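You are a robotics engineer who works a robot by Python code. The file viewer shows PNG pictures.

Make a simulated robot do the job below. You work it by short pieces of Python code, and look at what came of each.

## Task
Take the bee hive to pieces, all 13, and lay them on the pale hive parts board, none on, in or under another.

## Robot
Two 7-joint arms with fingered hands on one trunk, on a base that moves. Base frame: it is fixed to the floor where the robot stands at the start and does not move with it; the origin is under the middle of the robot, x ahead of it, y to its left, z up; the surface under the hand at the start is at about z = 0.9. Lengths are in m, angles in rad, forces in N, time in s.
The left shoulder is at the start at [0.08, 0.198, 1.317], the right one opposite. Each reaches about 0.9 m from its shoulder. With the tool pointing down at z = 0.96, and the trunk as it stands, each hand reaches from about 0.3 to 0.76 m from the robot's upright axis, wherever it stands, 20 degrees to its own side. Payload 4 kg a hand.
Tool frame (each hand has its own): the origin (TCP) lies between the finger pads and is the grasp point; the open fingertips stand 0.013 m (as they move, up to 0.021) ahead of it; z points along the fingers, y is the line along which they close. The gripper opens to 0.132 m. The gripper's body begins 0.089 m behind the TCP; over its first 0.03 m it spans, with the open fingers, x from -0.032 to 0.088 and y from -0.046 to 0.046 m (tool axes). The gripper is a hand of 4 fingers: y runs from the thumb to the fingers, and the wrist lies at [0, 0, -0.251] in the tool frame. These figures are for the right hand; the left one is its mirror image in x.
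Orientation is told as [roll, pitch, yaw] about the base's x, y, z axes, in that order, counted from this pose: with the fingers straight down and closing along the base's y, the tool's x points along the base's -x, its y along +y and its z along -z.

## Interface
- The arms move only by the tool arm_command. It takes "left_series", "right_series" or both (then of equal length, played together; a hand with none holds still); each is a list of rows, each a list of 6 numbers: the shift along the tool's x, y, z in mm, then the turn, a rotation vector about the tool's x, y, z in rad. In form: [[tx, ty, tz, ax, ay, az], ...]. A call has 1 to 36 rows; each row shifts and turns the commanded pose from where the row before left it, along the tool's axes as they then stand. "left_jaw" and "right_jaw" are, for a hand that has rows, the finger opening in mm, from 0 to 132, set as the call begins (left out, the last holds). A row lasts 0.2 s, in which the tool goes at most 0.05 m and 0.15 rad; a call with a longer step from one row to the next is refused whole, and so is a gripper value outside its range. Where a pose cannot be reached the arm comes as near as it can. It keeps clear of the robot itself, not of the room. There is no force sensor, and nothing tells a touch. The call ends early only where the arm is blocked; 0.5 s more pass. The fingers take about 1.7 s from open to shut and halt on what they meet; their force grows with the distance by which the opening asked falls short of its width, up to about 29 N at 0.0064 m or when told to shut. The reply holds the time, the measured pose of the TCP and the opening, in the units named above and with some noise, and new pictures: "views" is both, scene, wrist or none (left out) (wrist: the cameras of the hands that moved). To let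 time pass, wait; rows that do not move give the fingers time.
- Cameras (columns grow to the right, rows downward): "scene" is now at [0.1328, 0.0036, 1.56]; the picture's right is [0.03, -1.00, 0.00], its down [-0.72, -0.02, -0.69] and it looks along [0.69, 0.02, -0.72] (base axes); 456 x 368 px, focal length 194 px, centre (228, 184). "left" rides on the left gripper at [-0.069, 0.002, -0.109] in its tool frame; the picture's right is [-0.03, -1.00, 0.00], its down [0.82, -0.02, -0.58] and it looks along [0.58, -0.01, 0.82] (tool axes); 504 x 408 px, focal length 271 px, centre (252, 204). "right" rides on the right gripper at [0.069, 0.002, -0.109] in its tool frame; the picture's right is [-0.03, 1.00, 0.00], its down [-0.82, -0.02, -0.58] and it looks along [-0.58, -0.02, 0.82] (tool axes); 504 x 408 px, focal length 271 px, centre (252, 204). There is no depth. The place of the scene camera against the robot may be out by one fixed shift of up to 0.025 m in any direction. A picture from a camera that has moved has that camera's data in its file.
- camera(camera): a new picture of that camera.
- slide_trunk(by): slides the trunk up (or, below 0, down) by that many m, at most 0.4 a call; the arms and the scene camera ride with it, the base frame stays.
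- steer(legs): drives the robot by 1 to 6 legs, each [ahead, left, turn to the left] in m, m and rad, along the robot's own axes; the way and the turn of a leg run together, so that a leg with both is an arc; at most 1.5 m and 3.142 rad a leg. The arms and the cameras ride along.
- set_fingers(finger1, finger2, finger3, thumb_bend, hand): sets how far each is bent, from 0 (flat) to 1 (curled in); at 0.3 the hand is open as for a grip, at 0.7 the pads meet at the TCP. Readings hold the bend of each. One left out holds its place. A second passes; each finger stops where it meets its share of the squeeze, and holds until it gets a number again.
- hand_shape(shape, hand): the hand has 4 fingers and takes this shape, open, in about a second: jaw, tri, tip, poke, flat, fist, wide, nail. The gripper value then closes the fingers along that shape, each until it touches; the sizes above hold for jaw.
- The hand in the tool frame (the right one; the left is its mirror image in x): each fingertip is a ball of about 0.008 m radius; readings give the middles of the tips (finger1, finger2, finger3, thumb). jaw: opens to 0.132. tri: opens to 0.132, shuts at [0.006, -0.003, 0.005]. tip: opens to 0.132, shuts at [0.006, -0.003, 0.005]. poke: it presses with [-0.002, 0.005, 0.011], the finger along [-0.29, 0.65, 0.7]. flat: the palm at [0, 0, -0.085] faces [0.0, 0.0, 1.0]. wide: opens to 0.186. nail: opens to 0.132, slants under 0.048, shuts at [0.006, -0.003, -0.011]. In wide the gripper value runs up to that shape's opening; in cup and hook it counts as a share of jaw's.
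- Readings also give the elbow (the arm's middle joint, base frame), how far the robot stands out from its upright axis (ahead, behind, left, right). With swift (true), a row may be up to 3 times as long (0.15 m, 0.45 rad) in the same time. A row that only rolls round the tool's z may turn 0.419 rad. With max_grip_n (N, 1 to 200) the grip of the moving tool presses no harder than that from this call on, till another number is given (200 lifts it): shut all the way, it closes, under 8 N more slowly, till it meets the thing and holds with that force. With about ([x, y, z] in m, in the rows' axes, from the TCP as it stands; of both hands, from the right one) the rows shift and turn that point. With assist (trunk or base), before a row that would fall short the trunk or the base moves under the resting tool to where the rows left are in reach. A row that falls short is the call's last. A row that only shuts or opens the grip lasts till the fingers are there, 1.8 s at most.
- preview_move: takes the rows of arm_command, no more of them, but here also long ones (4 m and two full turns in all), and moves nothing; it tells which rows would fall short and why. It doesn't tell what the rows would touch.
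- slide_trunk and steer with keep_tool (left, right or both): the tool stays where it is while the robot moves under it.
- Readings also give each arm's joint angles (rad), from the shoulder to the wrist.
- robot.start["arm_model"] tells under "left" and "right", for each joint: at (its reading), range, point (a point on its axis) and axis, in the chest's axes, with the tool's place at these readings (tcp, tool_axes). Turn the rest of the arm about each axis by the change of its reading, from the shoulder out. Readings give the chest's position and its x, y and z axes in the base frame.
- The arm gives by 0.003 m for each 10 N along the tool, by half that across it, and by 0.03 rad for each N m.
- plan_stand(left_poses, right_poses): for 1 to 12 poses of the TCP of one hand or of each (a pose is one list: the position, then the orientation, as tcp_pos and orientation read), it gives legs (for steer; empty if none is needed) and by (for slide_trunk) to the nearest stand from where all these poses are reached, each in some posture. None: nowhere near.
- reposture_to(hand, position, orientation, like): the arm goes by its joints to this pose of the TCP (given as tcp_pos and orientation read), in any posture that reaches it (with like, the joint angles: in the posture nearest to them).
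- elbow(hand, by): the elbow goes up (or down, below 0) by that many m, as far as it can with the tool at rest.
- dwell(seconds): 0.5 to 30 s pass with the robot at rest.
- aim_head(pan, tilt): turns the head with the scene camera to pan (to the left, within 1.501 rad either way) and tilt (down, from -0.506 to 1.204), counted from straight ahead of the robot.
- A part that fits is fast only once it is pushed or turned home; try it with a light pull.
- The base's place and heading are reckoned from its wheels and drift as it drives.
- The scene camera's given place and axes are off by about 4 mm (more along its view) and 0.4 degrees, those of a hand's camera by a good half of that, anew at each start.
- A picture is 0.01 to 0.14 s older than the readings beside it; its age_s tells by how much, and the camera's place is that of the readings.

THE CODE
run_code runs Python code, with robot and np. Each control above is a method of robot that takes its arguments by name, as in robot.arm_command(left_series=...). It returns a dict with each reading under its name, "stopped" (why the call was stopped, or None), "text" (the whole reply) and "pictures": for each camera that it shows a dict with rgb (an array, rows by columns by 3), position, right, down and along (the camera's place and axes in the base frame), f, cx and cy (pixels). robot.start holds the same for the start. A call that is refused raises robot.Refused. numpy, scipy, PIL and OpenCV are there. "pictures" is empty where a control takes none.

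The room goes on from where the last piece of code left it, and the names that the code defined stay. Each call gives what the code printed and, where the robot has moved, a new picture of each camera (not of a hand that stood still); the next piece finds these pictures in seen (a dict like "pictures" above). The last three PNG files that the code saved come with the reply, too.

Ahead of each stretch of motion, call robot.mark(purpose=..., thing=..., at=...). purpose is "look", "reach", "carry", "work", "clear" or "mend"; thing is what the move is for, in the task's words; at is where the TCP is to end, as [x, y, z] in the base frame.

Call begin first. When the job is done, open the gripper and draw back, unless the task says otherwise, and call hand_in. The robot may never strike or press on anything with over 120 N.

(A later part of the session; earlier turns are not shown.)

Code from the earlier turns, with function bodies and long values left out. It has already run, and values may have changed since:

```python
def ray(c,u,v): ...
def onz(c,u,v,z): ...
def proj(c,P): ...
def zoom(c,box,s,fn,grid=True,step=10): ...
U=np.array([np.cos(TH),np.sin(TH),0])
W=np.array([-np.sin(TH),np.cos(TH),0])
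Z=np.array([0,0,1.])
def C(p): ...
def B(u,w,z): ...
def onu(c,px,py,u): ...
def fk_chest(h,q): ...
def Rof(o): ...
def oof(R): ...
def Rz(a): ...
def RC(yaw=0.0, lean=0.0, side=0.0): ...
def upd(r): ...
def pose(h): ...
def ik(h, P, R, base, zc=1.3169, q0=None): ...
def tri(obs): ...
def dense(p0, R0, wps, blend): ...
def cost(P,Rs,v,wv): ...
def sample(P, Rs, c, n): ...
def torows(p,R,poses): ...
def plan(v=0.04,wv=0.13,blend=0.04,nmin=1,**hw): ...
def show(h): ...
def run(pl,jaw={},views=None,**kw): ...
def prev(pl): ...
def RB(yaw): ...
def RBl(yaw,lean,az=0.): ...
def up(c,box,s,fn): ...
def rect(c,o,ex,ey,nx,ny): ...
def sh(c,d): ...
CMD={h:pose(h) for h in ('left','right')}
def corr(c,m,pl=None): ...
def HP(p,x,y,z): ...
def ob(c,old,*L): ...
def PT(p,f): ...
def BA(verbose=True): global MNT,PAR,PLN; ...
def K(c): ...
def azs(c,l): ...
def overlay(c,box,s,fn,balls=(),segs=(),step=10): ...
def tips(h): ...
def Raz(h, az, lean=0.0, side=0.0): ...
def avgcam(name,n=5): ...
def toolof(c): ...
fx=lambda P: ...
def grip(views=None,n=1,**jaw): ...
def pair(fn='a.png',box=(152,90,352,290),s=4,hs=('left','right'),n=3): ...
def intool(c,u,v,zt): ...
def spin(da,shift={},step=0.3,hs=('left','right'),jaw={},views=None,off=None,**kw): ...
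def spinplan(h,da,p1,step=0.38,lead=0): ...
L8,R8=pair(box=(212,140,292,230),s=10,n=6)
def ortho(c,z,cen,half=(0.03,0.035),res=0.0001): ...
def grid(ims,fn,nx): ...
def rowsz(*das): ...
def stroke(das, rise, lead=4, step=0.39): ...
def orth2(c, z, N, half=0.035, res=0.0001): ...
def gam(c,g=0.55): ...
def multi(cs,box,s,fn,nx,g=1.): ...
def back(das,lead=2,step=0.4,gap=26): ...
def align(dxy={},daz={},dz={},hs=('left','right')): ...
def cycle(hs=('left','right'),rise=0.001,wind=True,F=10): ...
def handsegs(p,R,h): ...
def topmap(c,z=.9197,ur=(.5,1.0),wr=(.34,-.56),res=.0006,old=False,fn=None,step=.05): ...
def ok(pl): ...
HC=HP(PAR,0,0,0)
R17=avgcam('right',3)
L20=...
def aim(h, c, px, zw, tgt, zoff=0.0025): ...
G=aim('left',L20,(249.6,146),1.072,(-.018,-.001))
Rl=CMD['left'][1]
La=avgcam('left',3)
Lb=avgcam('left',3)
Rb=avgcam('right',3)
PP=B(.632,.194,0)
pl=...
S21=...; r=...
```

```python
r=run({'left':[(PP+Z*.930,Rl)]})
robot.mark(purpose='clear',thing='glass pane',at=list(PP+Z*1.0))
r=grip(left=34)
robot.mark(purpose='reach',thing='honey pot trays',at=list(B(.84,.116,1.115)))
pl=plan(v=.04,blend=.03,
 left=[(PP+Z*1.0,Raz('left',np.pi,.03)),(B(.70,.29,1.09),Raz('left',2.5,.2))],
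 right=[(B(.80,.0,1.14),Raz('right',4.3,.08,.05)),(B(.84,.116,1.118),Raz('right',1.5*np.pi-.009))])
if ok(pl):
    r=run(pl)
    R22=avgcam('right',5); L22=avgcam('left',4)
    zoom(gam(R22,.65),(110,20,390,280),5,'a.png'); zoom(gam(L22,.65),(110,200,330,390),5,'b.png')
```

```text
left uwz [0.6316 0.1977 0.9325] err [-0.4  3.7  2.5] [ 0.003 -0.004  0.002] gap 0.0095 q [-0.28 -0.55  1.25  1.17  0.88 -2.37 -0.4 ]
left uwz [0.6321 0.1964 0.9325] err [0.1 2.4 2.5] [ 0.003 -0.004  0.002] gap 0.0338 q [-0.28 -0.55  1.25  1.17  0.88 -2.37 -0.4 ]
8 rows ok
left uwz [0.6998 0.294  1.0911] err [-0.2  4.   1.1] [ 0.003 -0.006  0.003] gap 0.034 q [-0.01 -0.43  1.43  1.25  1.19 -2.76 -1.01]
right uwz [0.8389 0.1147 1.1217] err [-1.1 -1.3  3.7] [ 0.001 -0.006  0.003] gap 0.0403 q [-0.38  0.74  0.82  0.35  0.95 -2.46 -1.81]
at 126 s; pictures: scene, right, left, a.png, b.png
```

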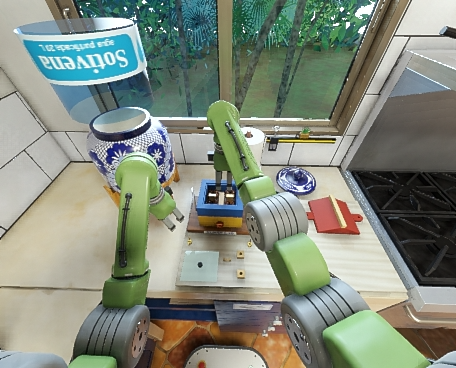

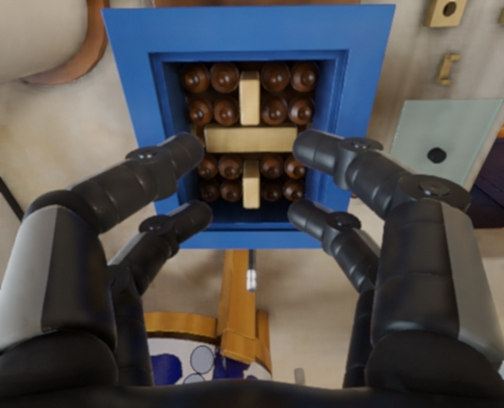

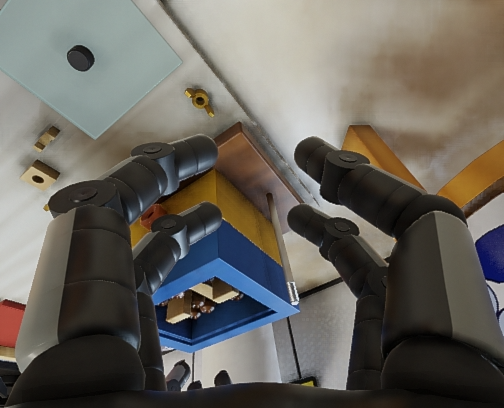

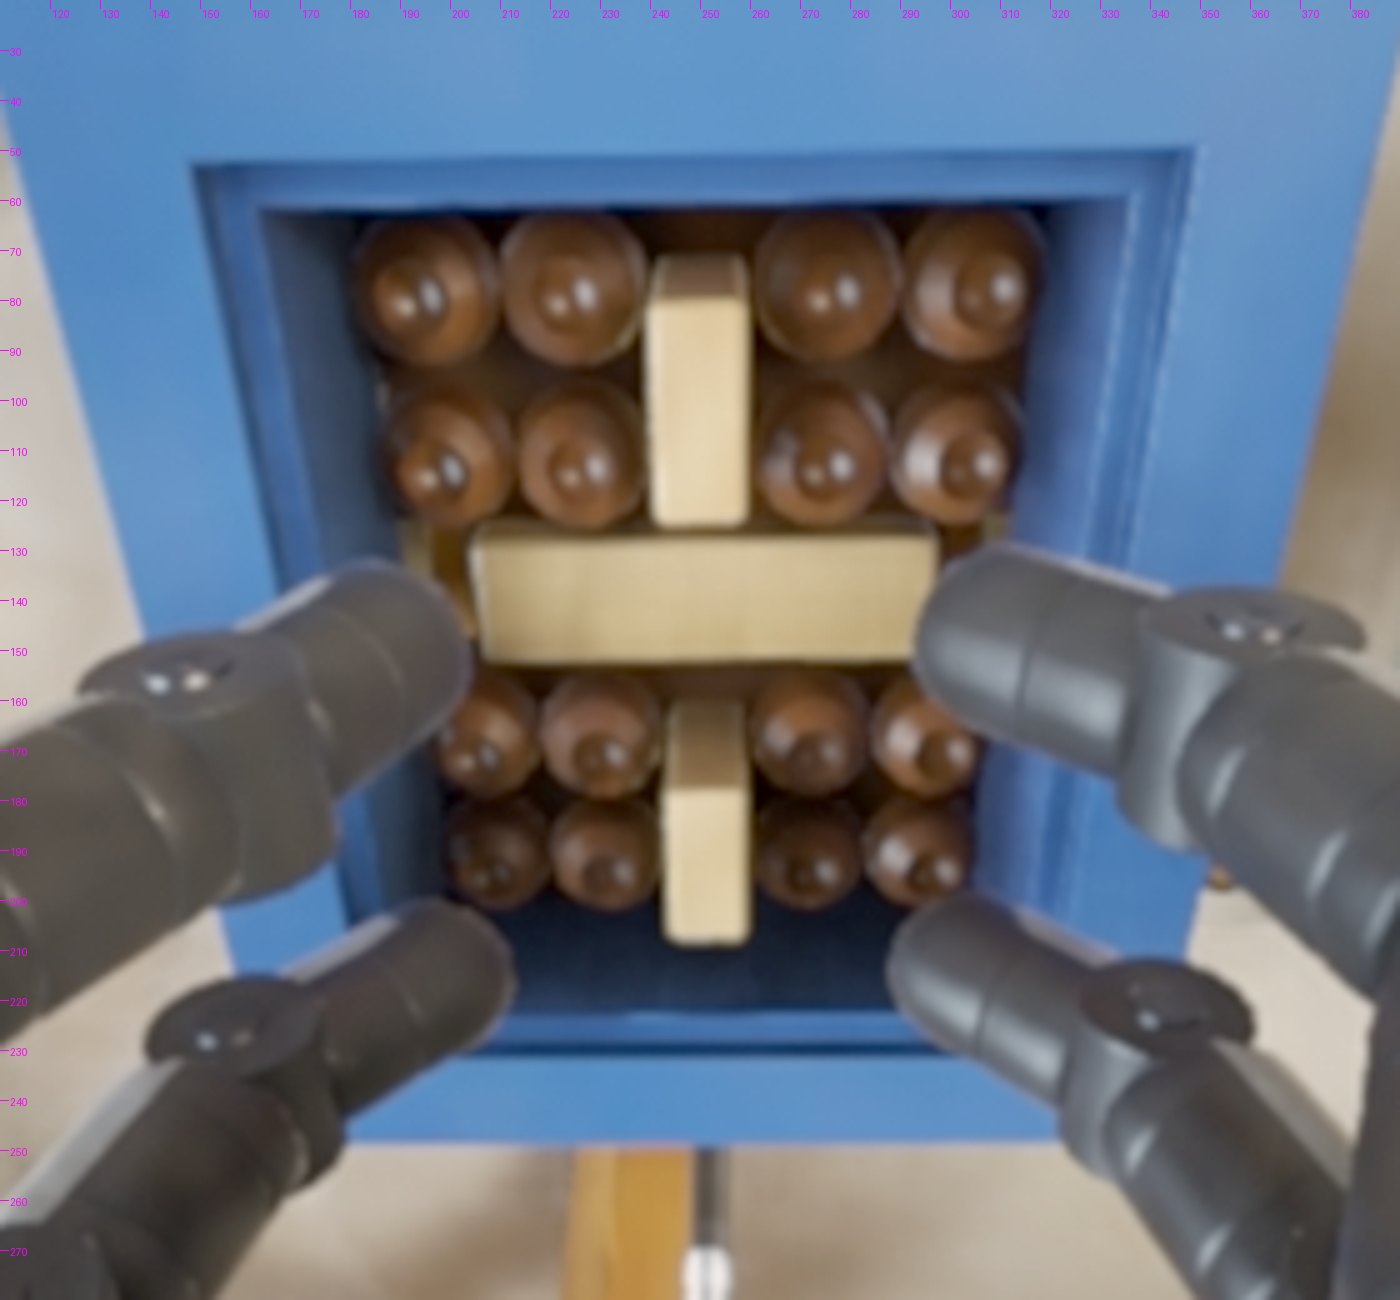

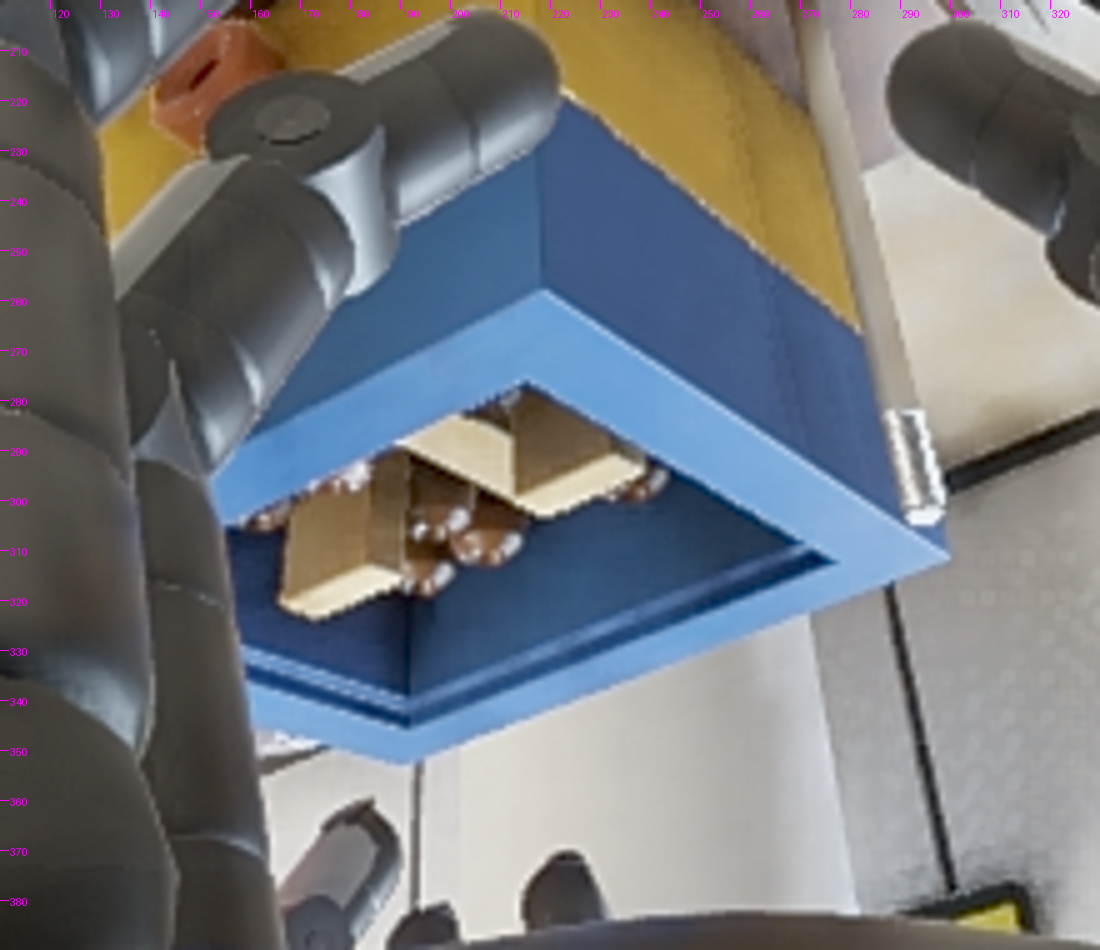

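```python
kr,kl=K(R22),K(L22)
for n,a,b in (('Rt--',(260,79),(165.3,320.3)),('Rt+-',(239.3,79.3),(172,324)),('Rt-+',(259.7,125),(184,312.3)),('Rt++',(240.3,125),(191,316)),('Lt--',(260,177.3),(213,299.3)),('Lt+-',(242.5,177.5),(220,303.5)),('Lt-+',(260,208.7),(232,290.3)),('Lt++',(243,209),(239,294)),('pot',(197,115),(208.5,310.5)),('pot2',(226,114.5),(198.5,305.5)),('in++',(179,231),(277,312.3)),('in+-',(148,52),(192,345.5)),('out+-',(101.5,8),(192,353))):
    P,e=tri([(kr,*a),(kl,*b)]); print(n,C(P).round(4),e)
for z in (1.03,1.035,1.04,1.045):
    print(z,[C(onz(kr,*p,z))[:2].round(4) for p in ((205,127.5),(297.3,126.7),(206.5,152.7))],[C(onz(kl,*p,z))[:2].round(4) for p in ((190,289),(213,299),(203,283))],[C(onz(K(S21),*p,z))[:2].round(4) for p in ((218.8,189.8),(224,189.8))])
print([C(onz(kr,*p,1.057))[:2].round(4) for p in ((161,61.5),(337,58.5),(187,222.5))])
print([C(onz(kr,*p,1.062))[:2].round(4) for p in ((101.5,8),(396,5),(159,250))])
```

```text
Rt-- [0.8322 0.0819 1.0503] [array([ 1.1, -1. ]), array([0.7, 0.1])]
Rt+- [0.8444 0.0809 1.0514] [array([ 1.9, -1.8]), array([1.3, 0.2])]
Rt-+ [0.8332 0.1106 1.0506] [array([ 0.7, -0.6]), array([0.6, 0.1])]
Rt++ [0.8459 0.1096 1.0512] [array([ 1.2, -1.2]), array([0.9, 0.2])]
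Lt-- [0.8344 0.1517 1.0503] [array([-0.,  0.]), array([-0., -0.])]
Lt+- [0.8475 0.1509 1.0508] [array([ 0.3, -0.3]), array([0.3, 0.1])]
Lt-+ [0.8342 0.1794 1.0515] [array([ 1. , -1.1]), array([1.1, 0.5])]
Lt++ [0.8477 0.1789 1.0512] [array([ 1.5, -1.7]), array([1.5, 0.8])]
pot [0.8781 0.1072 1.0345] [array([ 0.7, -0.7]), array([0.5, 0.2])]
pot2 [0.8577 0.1082 1.0342] [array([-0.,  0.]), array([-0., -0.])]
in++ [0.901  0.1922 1.0611] [array([ 1.4, -1.8]), array([1.3, 1. ])]
in+- [0.894  0.064  1.0611] [array([ 0.7, -0.7]), array([0.4, 0.1])]
out+- [0.9132 0.0442 1.0612] [array([-0.4,  0.4]), array([-0.2, -0.1])]
1.03 [array([0.875 , 0.1186]), array([0.8052, 0.1205]), array([0.8767, 0.1392])] [array([0.8266, 0.1244]), array([0.865 , 0.1254]), array([0.8276, 0.1434])] [array([0.8755, 0.1403]), array([0.8759, 0.119 ])]
1.035 [array([0.874 , 0.1169]), array([0.806 , 0.1187]), array([0.8756, 0.1369])] [array([0.8201, 0.131 ]), array([0.8573, 0.132 ]), array([0.8211, 0.1494])] [array([0.871 , 0.1399]), array([0.8714, 0.1187])]
1.04 [array([0.873 , 0.1151]), array([0.8067, 0.1169]), array([0.8746, 0.1347])] [array([0.8137, 0.1377]), array([0.8497, 0.1386]), array([0.8146, 0.1555])] [array([0.8665, 0.1395]), array([0.8668, 0.1185])]
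1.045 [array([0.8721, 0.1134]), array([0.8075, 0.1151]), array([0.8736, 0.1324])] [array([0.8072, 0.1443]), array([0.842 , 0.1452]), array([0.8082, 0.1615])] [array([0.862 , 0.1391]), array([0.8623, 0.1183])]
[array([0.8896, 0.0698]), array([0.789, 0.072]), array([0.8957, 0.1887])]
[array([0.9126, 0.044 ]), array([0.7643, 0.0485]), array([0.9238, 0.2145])]
at 126 s; pictures: none, as the robot has not moved
```

```python
def onx(c,u,v,x):
    p,R=toolof(c); k=K(c); o=R.T@(k['position']-p); d=R.T@ray(k,u,v); return ((o+d*(x-o[0])/d[0])*1000).round(1)
print('gap40 far pair, faces at x=-0.009')
for n,px in dict(dipL=(155,227),dipLout=(139,228),dipR=(342,223),dipRout=(361,225)).items(): print(n,onx(R22,*px,-.009))
for n,px in dict(dipL=(146,155),dipLout=(125.5,158),dipR=(359,145),dipRout=(383,147),pipR=(425,189),pipRout=(468,195)).items(): print(n,onx(R22,*px,.027))
print('gap26',[onx(R8,*px,.027) for px in ((165,152),(142,155),(343,143),(367,144),(412,185),(455,190))])
print('gap13',[onx(R17,*px,.027) for px in ((185,152),(162,154),(327,143),(350,143),(392,183),(432,188))])
zoom(gam(R22,.6),(0,100,504,408),3,'a.png',step=20)
```

```text
gap40 far pair, faces at x=-0.009
dipL [ -9.  -42.6 -17.6]
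dipLout [ -9.  -49.7 -18.1]
dipR [ -9.   39.9 -17.8]
dipRout [ -9.   47.6 -19.5]
dipL [ 27.  -36.3 -20.8]
dipLout [ 27.  -43.  -22.9]
dipR [ 27.   40.4 -17.4]
dipRout [ 27.   48.2 -19.8]
pipR [ 27.   48.4 -48. ]
pipRout [ 27.   57.7 -51.3]
gap26 [array([ 27. , -30.1, -18.7]), array([ 27. , -37.8, -20.7]), array([ 27. ,  35.3, -15.2]), array([ 27. ,  43.6, -16.7]), array([ 27. ,  46. , -45.7]), array([ 27. ,  55.9, -48.8])]
gap13 [array([ 27. , -22.6, -19.2]), array([ 27. , -30.7, -20.4]), array([ 27. ,  29.5, -14.7]), array([ 27. ,  37.8, -15.4]), array([ 27. ,  41.1, -44.4]), array([ 27. ,  50.5, -47.5])]
at 126 s; pictures: a.png
```

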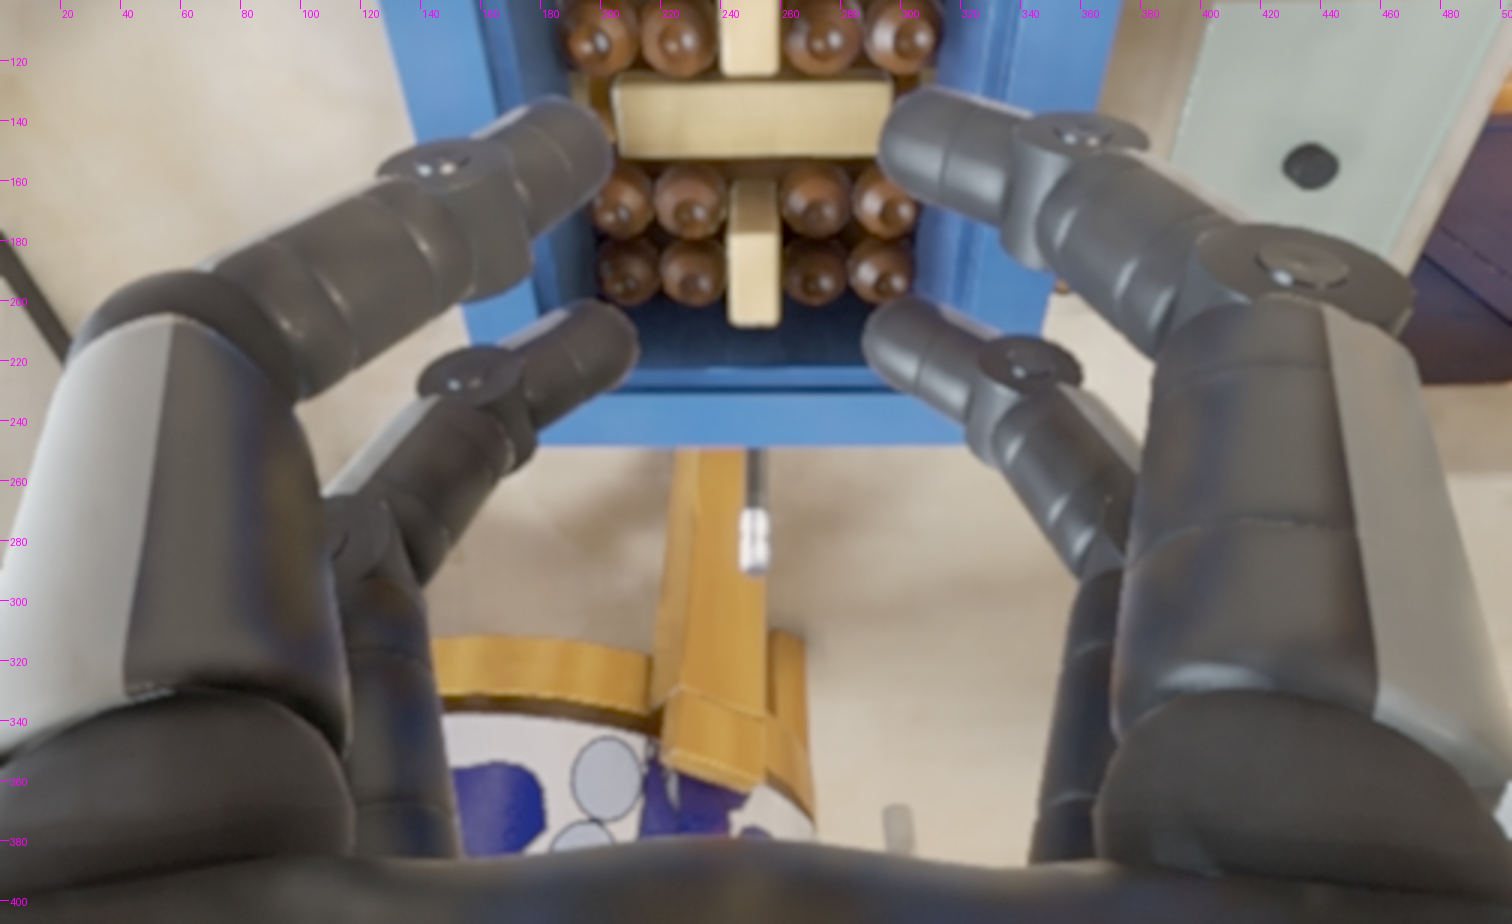

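```python
for p in ((260,79),(239.3,79.3),(259.7,125),(240.3,125)): print((intool(R22,*p,1.1212-1.051)*1000).round(1))
G=aim('right',R22,(249.8,103),1.051,(.018,-.001),zoff=.003)
Rr=CMD['right'][1]
robot.mark(purpose='reach',thing='right honey pot tray',at=list(G+Z*1.046))
r=run(plan(v=lambda P:np.where(P[:,2]<1.07,.014,.03),blend=.01,right=[(G+Z*1.085,Rr),(G+Z*1.0455,Rr)]),jaw=dict(right=26))
Ra=avgcam('right',3)
r=grip(right=0,max_grip_n=20); print(r['right_fingertips'])
Rb=avgcam('right',3)
multi([Ra,Rb],(150,70,350,250),4,'a.png',2,g=.6)
```

```text
[34.2  6.6 70.2]
[34.4 -6.2 70.2]
[ 5.5  5.9 70.2]
[ 5.9 -7.2 70.2]
in tool [20.2 -0.2 70. ] -> cmd [0.8392 0.1138 0.    ]
right uwz [0.8384 0.1137 1.047 ] err [-0.8 -0.2  1.5] [ 0.001 -0.006  0.003] gap 0.0245 q [-0.37  0.67  0.68  0.47  0.83 -2.28 -1.93]
right uwz [0.8374 0.1138 1.0471] err [-1.8 -0.   1.6] [ 0.001 -0.006  0.003] gap 0.0046 q [-0.37  0.66  0.69  0.47  0.83 -2.29 -1.93]
[[0.0179, 0.0093, 0.0044], [-0.0179, 0.0044, 0.0042], [-0.0174, -0.0066, 0.0037], [0.0186, -0.012, 0.0051]]
at 130 s; pictures: scene, right, a.png
```

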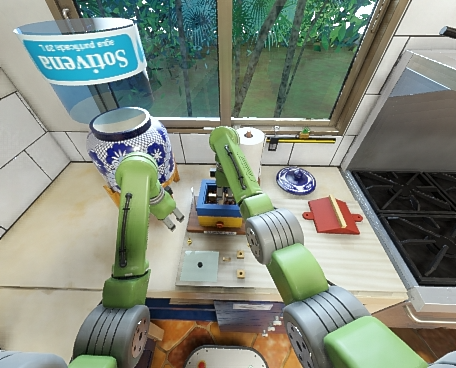

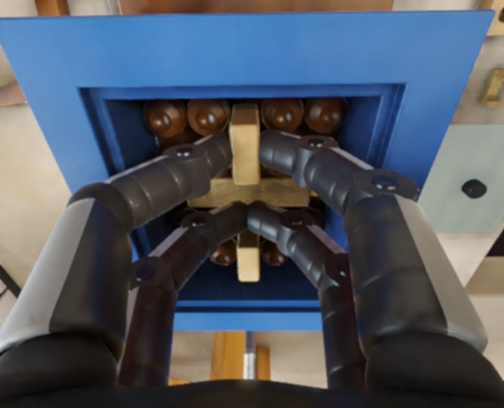

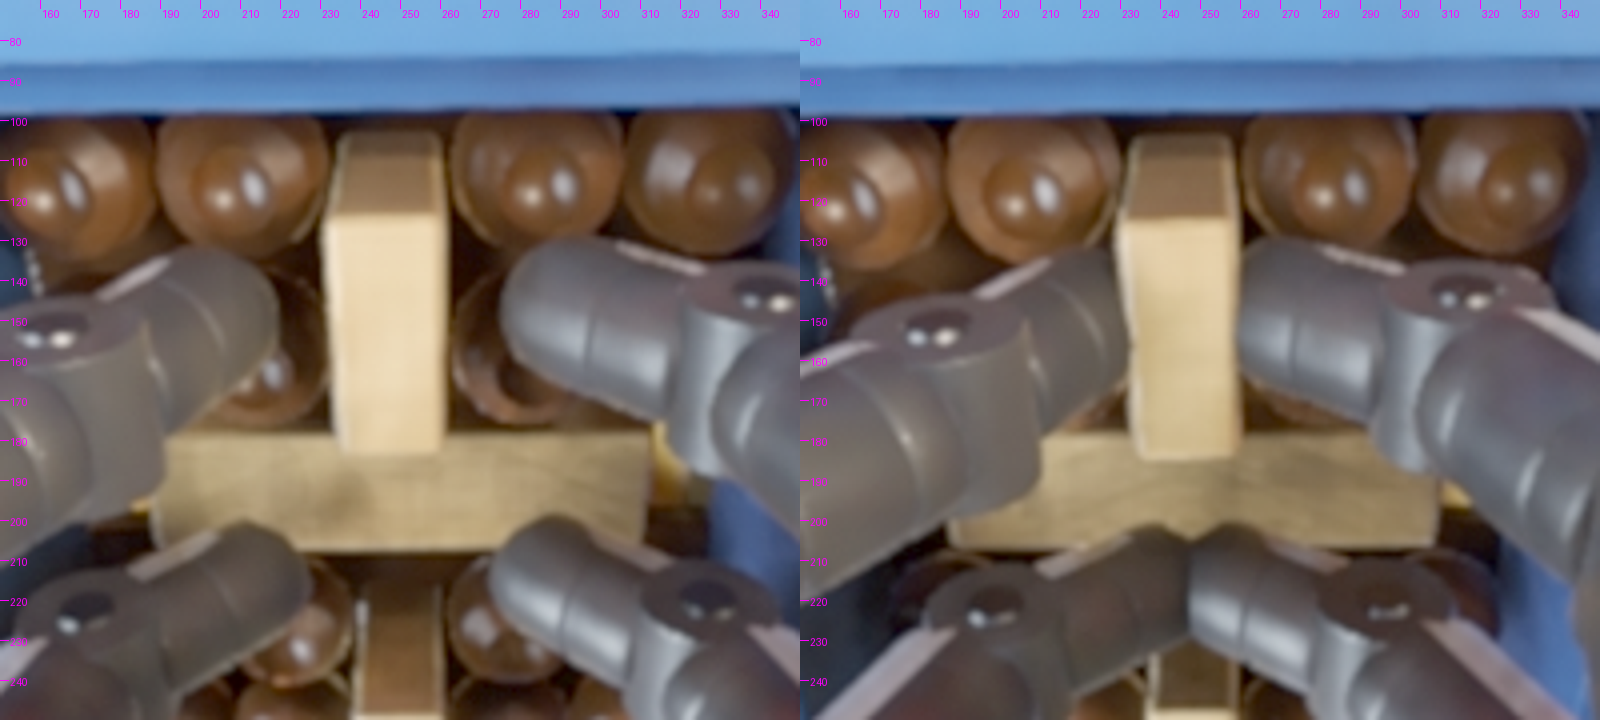

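```python
robot.mark(purpose='carry',thing='right honey pot tray',at=list(G+Z*1.13))
r=run({'right':[(G+Z*(1.0455+d),Rr) for d in (.003,.009,.018,.03,.044,.06,.074,.084)]}); print(r['right_fingertips'])
R23=avgcam('right',3); L23=avgcam('left',4)
zoom(gam(L23,.65),(110,240,330,400),6,'a.png'); zoom(gam(R23,.6),(110,20,390,280),4,'b.png')
```

```text
right uwz [0.8364 0.1125 1.1319] err [-2.8 -1.4  2.4] [ 0.001 -0.006  0.003] gap 0.0046 q [-0.37  0.75  0.86  0.32  0.97 -2.48 -1.79]
[[0.0179, 0.0093, 0.0044], [-0.0179, 0.0044, 0.0042], [-0.0174, -0.0066, 0.0037], [0.0186, -0.012, 0.0051]]
at 132 s; pictures: scene, right, a.png, b.png
```

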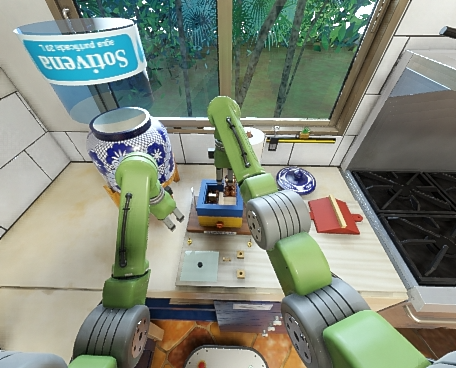

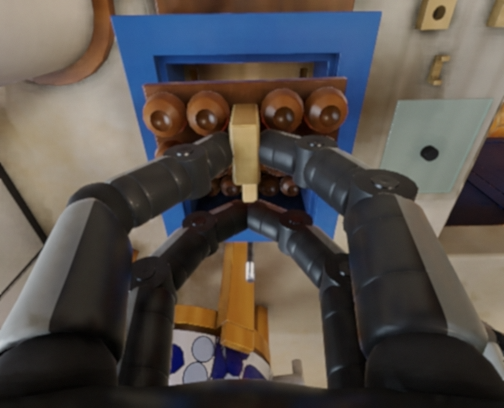

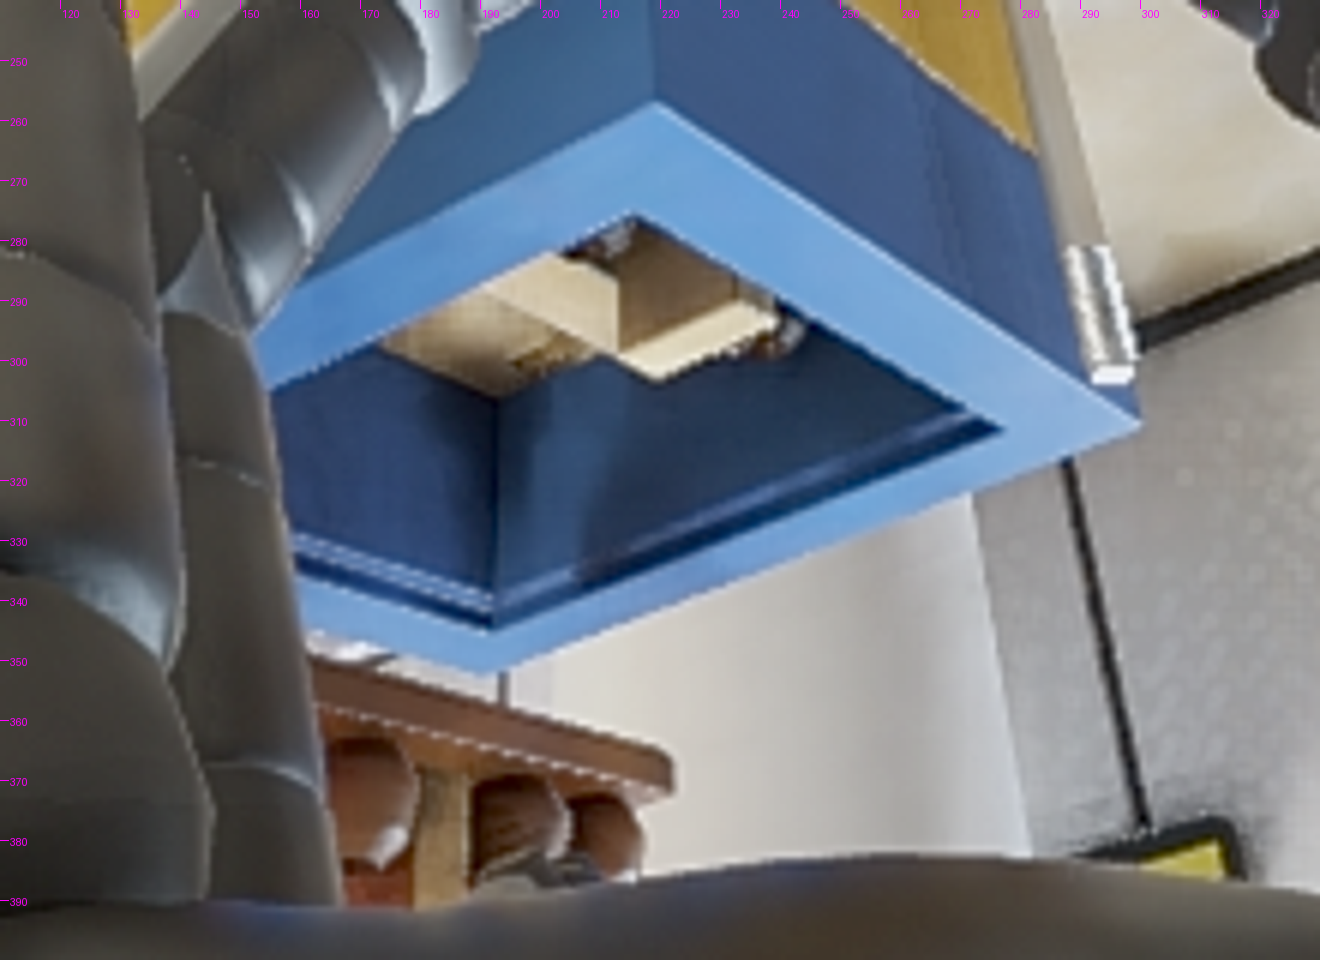

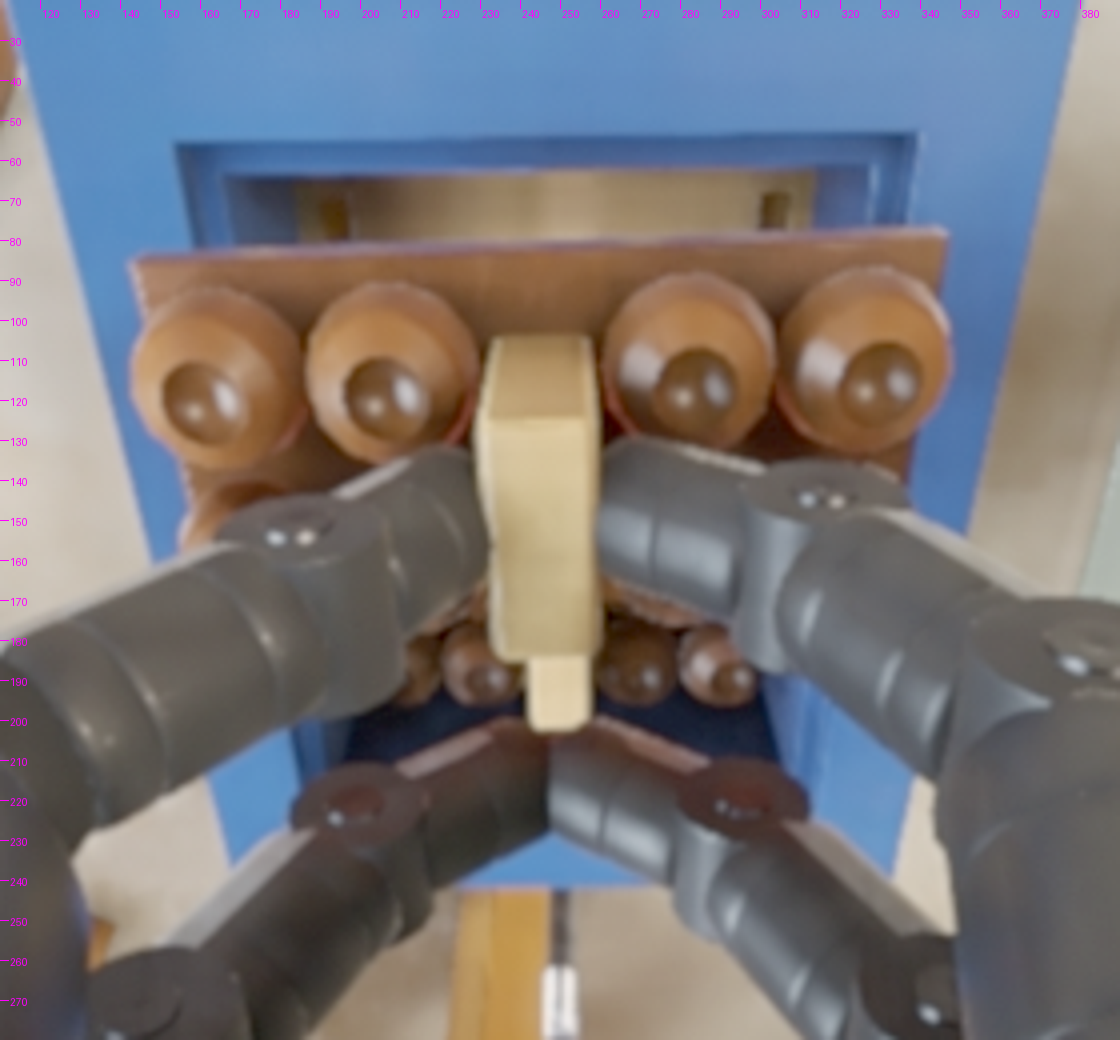

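```python
def onw(c,px,py,w):
    d=ray(c,px,py); p=np.array(c['position']); return C(p+d*(w-p@W)/(d@W))
print(onw(K(L23),193,306,.0698),onu(K(L23),193,306,.8896))
print(onw(K(L23),221,364.5,.1175),onu(K(L23),221,364.5,.884),onw(K(L23),222,372,.1175))
print([(intool(R23,*p,.029)*1000).round(1) for p in ((142.5,85.5),(347,78.5))])
```

```text
[0.88657227 0.0698     1.01259446] [0.8896     0.0667719  1.01057547]
[0.88516356 0.1175     1.09790448] [0.884      0.11845897 1.09830723] [0.88641963 0.1175     1.10510285]
[array([ 40.6, -50.7,  29. ]), array([40.7, 46.9, 29. ])]
at 132 s; pictures: none, as the robot has not moved
```

```python
PT1=B(.754,-.212,0)
robot.mark(purpose='carry',thing='right honey pot tray',at=list(PT1+Z*.949))
pl=plan(v=lambda P:np.where(P[:,2]<.975,.012,.04),blend=.05,
 right=[(B(.80,-.08,1.135),Raz('right',1.5*np.pi,.03)),(PT1+Z*1.05,Rr),(PT1+Z*.9485,Rr)],
 left=[(B(.73,.27,1.115),Raz('left',2.2,.17)),(B(.79,.21,1.135),Raz('left',1.85,.08)),(B(.841,.146,1.10),Raz('left',np.pi/2-.009))])
if ok(pl):
    r=run(pl,jaw=dict(left=26))
    R24=avgcam('right',3); L24=avgcam('left',4)
    zoom(gam(L24,.65),(110,20,390,280),4,'a.png')
```

```text
14 rows ok
right uwz [ 0.7533 -0.2145  0.9506] err [-0.7 -2.5  2.1] [ 0.003 -0.004  0.003] gap 0.0047 q [ 0.24  0.02  0.97  0.79  0.8  -2.23 -2.58]
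left uwz [0.8421 0.148  1.1026] err [1.1 2.  2.6] [ 0.005 -0.005 -0.001] gap 0.0263 q [-0.26  0.59  0.91  0.42  0.95 -2.46 -1.94]
at 136 s; pictures: scene, right, left, a.png
```

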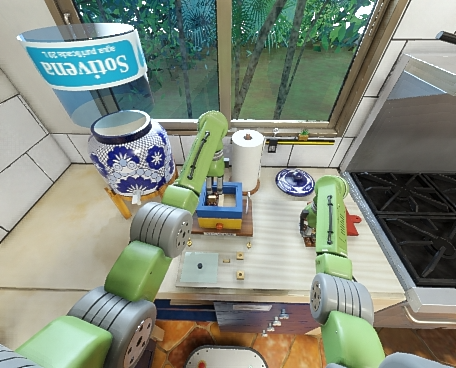

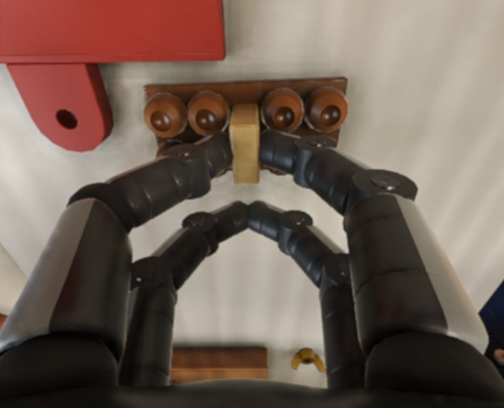

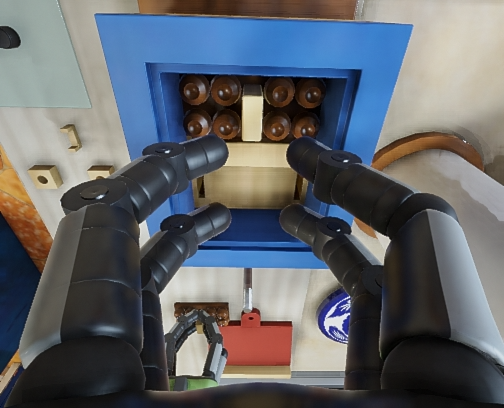

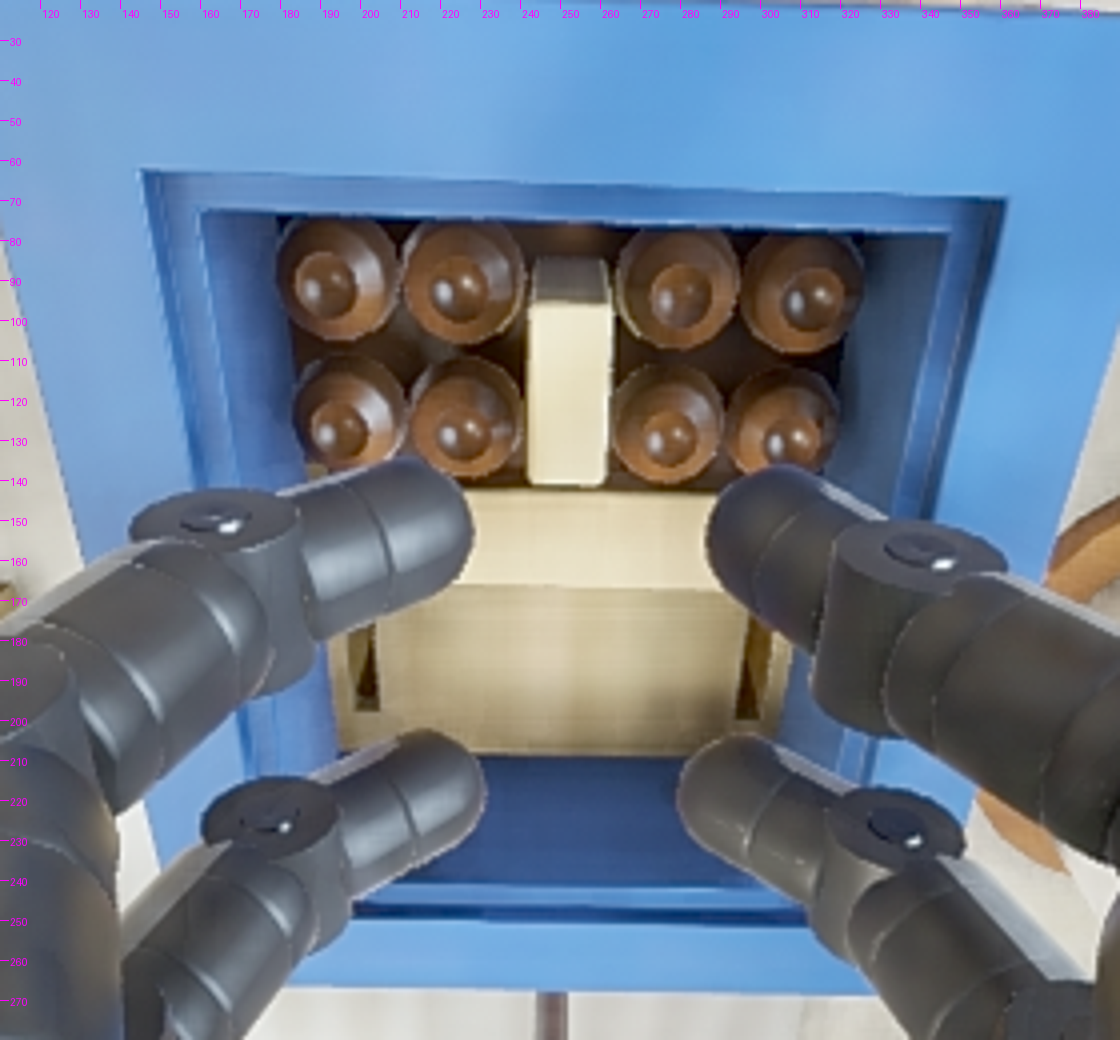

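```python
G=aim('left',L24,(252.3,119),1.051,(-.018,-.001)); Rl=CMD['left'][1]
robot.mark(purpose='clear',thing='right honey pot tray',at=list(PT1+Z*1.05))
r=grip(right=30)
robot.mark(purpose='reach',thing='left honey pot tray',at=list(G+Z*1.046))
pl=plan(v=lambda P:np.where((P[:,2]<1.07)&(P@W>0),.014,.03),blend=.02,left=[(G+Z*1.08,Rl),(G+Z*1.045,Rl)],right=[(PT1+Z*1.02,Rr),(B(.79,-.19,1.08),Rr)])
if ok(pl):
    r=run(pl)
    r=grip(left=0,max_grip_n=20); print(r['left_fingertips'])
```

```text
in tool [-17.9   0.8  51.5] -> cmd [0.8392 0.146  0.    ]
right uwz [ 0.7529 -0.2131  0.9491] err [-1.1 -1.1  0.6] [ 0.005 -0.002  0.001] gap 0.0306 q [ 0.24  0.02  0.97  0.79  0.8  -2.22 -2.58]
6 rows ok
left uwz [0.8397 0.1475 1.0471] err [0.5 1.5 2.1] [ 0.005 -0.005 -0.001] gap 0.0263 q [-0.26  0.53  0.81  0.51  0.86 -2.33 -2.03]
right uwz [ 0.789  -0.1909  1.0827] err [-1.  -0.9  2.7] [ 0.004 -0.002  0.001] gap 0.0307 q [ 0.18  0.2   1.25  0.52  1.05 -2.58 -2.27]
left uwz [0.838  0.149  1.0478] err [-1.2  3.   2.8] [ 0.003 -0.006 -0.001] gap 0.0062 q [-0.26  0.53  0.82  0.51  0.86 -2.33 -2.03]
[[-0.0181, 0.0108, 0.0038], [0.0185, 0.0056, 0.0046], [0.0183, -0.0037, 0.0041], [-0.0175, -0.011, 0.0046]]
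at 141 s; pictures: scene, right, left
```

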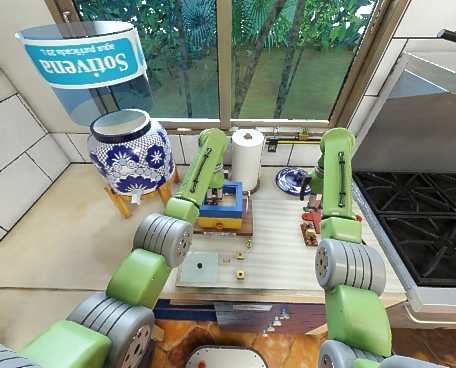

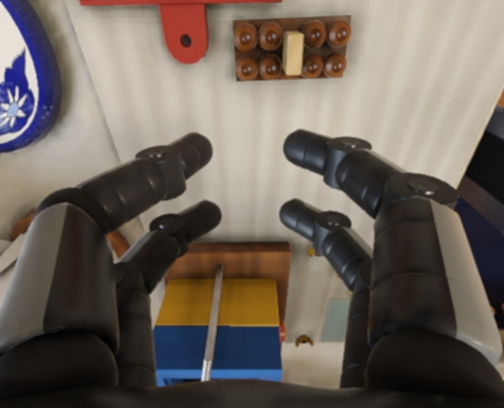

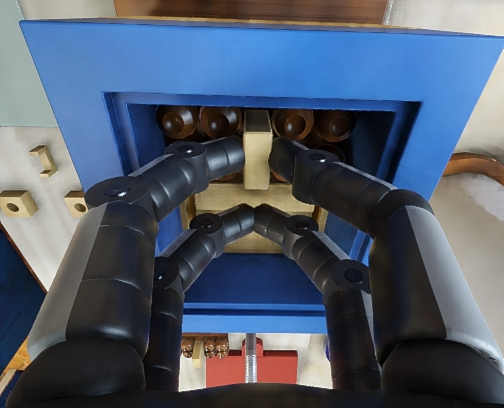

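```python
PT2=B(.606,-.012,0)
robot.mark(purpose='carry',thing='left honey pot tray',at=list(PT2+Z*.949))
pl=plan(v=lambda P:np.where(P[:,2]<.975,.012,np.where((P[:,2]<1.075)&(P@U>.8),.015,.038)),blend=[.02,.05,.04],
 left=[(G+Z*1.12,Rl),(B(.71,.06,1.115),Raz('left',np.pi/2,.08)),(PT2+Z*1.03,Rl),(PT2+Z*.9478,Rl)])
if ok(pl):
    r=run(pl); print(r['left_fingertips'])
```

```text
16 rows ok
left uwz [ 0.6063 -0.0097  0.9503] err [0.3 2.3 2.5] [ 0.005 -0.005  0.002] gap 0.0063 q [-0.78 -0.22  1.29  0.7   0.76 -2.19 -1.6 ]
[[-0.0181, 0.0108, 0.0038], [0.0185, 0.0056, 0.0046], [0.0183, -0.0037, 0.0041], [-0.0175, -0.011, 0.0046]]
at 144 s; pictures: scene, left
```

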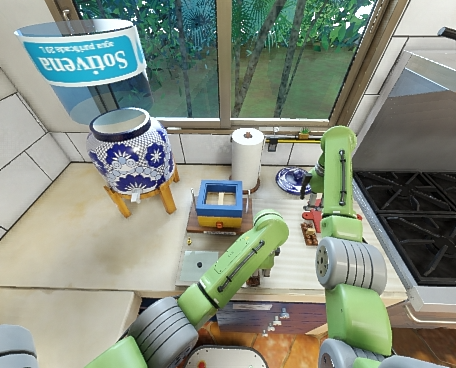

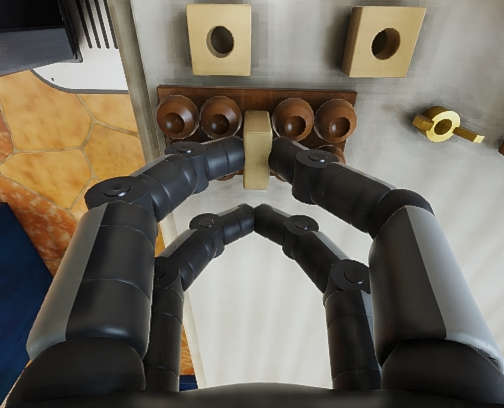

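```python
robot.mark(purpose='clear',thing='left honey pot tray',at=list(PT2+Z*1.03))
r=grip(left=30)
robot.mark(purpose='reach',thing='blue box',at=list(HC+Z*1.11))
r=upd(robot.hand_shape(shape='wide',hand='right')); print(r['right_fingertips'],r['right_finger_gap'])
pl=plan(v=.045,blend=.04,left=[(PT2+Z*1.02,Rl),(B(.64,.20,1.06),Raz('left',2.1,.12)),(B(.68,.33,1.08),Raz('left',2.5,.2))],
  right=[(B(.80,-.17,1.11),Rr),(B(.825,-.04,1.135),Rr),(HC+B(0,0,1.125),Rr)])
if ok(pl):
    r=run(pl,jaw=dict(right=172)); print(r['right_fingertips'])
    R25=avgcam('right',4); L25=avgcam('left',4)
    zoom(gam(R25,.65),(0,0,504,408),3,'a.png',step=20); zoom(gam(L25,.65),(110,200,330,400),5,'b.png')
```

```text
left uwz [ 0.6077 -0.0099  0.9504] err [1.7 2.1 2.6] [ 0.005 -0.003  0.002] gap 0.029 q [-0.78 -0.22  1.28  0.69  0.76 -2.19 -1.6 ]
[[0.018, 0.102, -0.0109], [-0.019, 0.1016, -0.0126], [-0.0185, -0.101, -0.0111], [0.0178, -0.0958, -0.0079]] 0.1518
11 rows ok
left uwz [0.6817 0.3338 1.0807] err [1.7 3.8 0.7] [ 0.002 -0.003  0.002] gap 0.029 q [ 0.11 -0.61  1.59  1.19  1.07 -2.58 -1.26]
right uwz [0.8389 0.1308 1.1278] err [-1.  -0.9  2.8] [ 0.004 -0.002  0.001] gap 0.1706 q [-0.4   0.82  0.86  0.19  0.89 -2.37 -1.85]
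[[0.0177, 0.0953, -0.0076], [-0.0178, 0.0941, -0.0088], [-0.0182, -0.0933, -0.0082], [0.0177, -0.0932, -0.0083]]
at 151 s; pictures: scene, right, left, a.png, b.png
```

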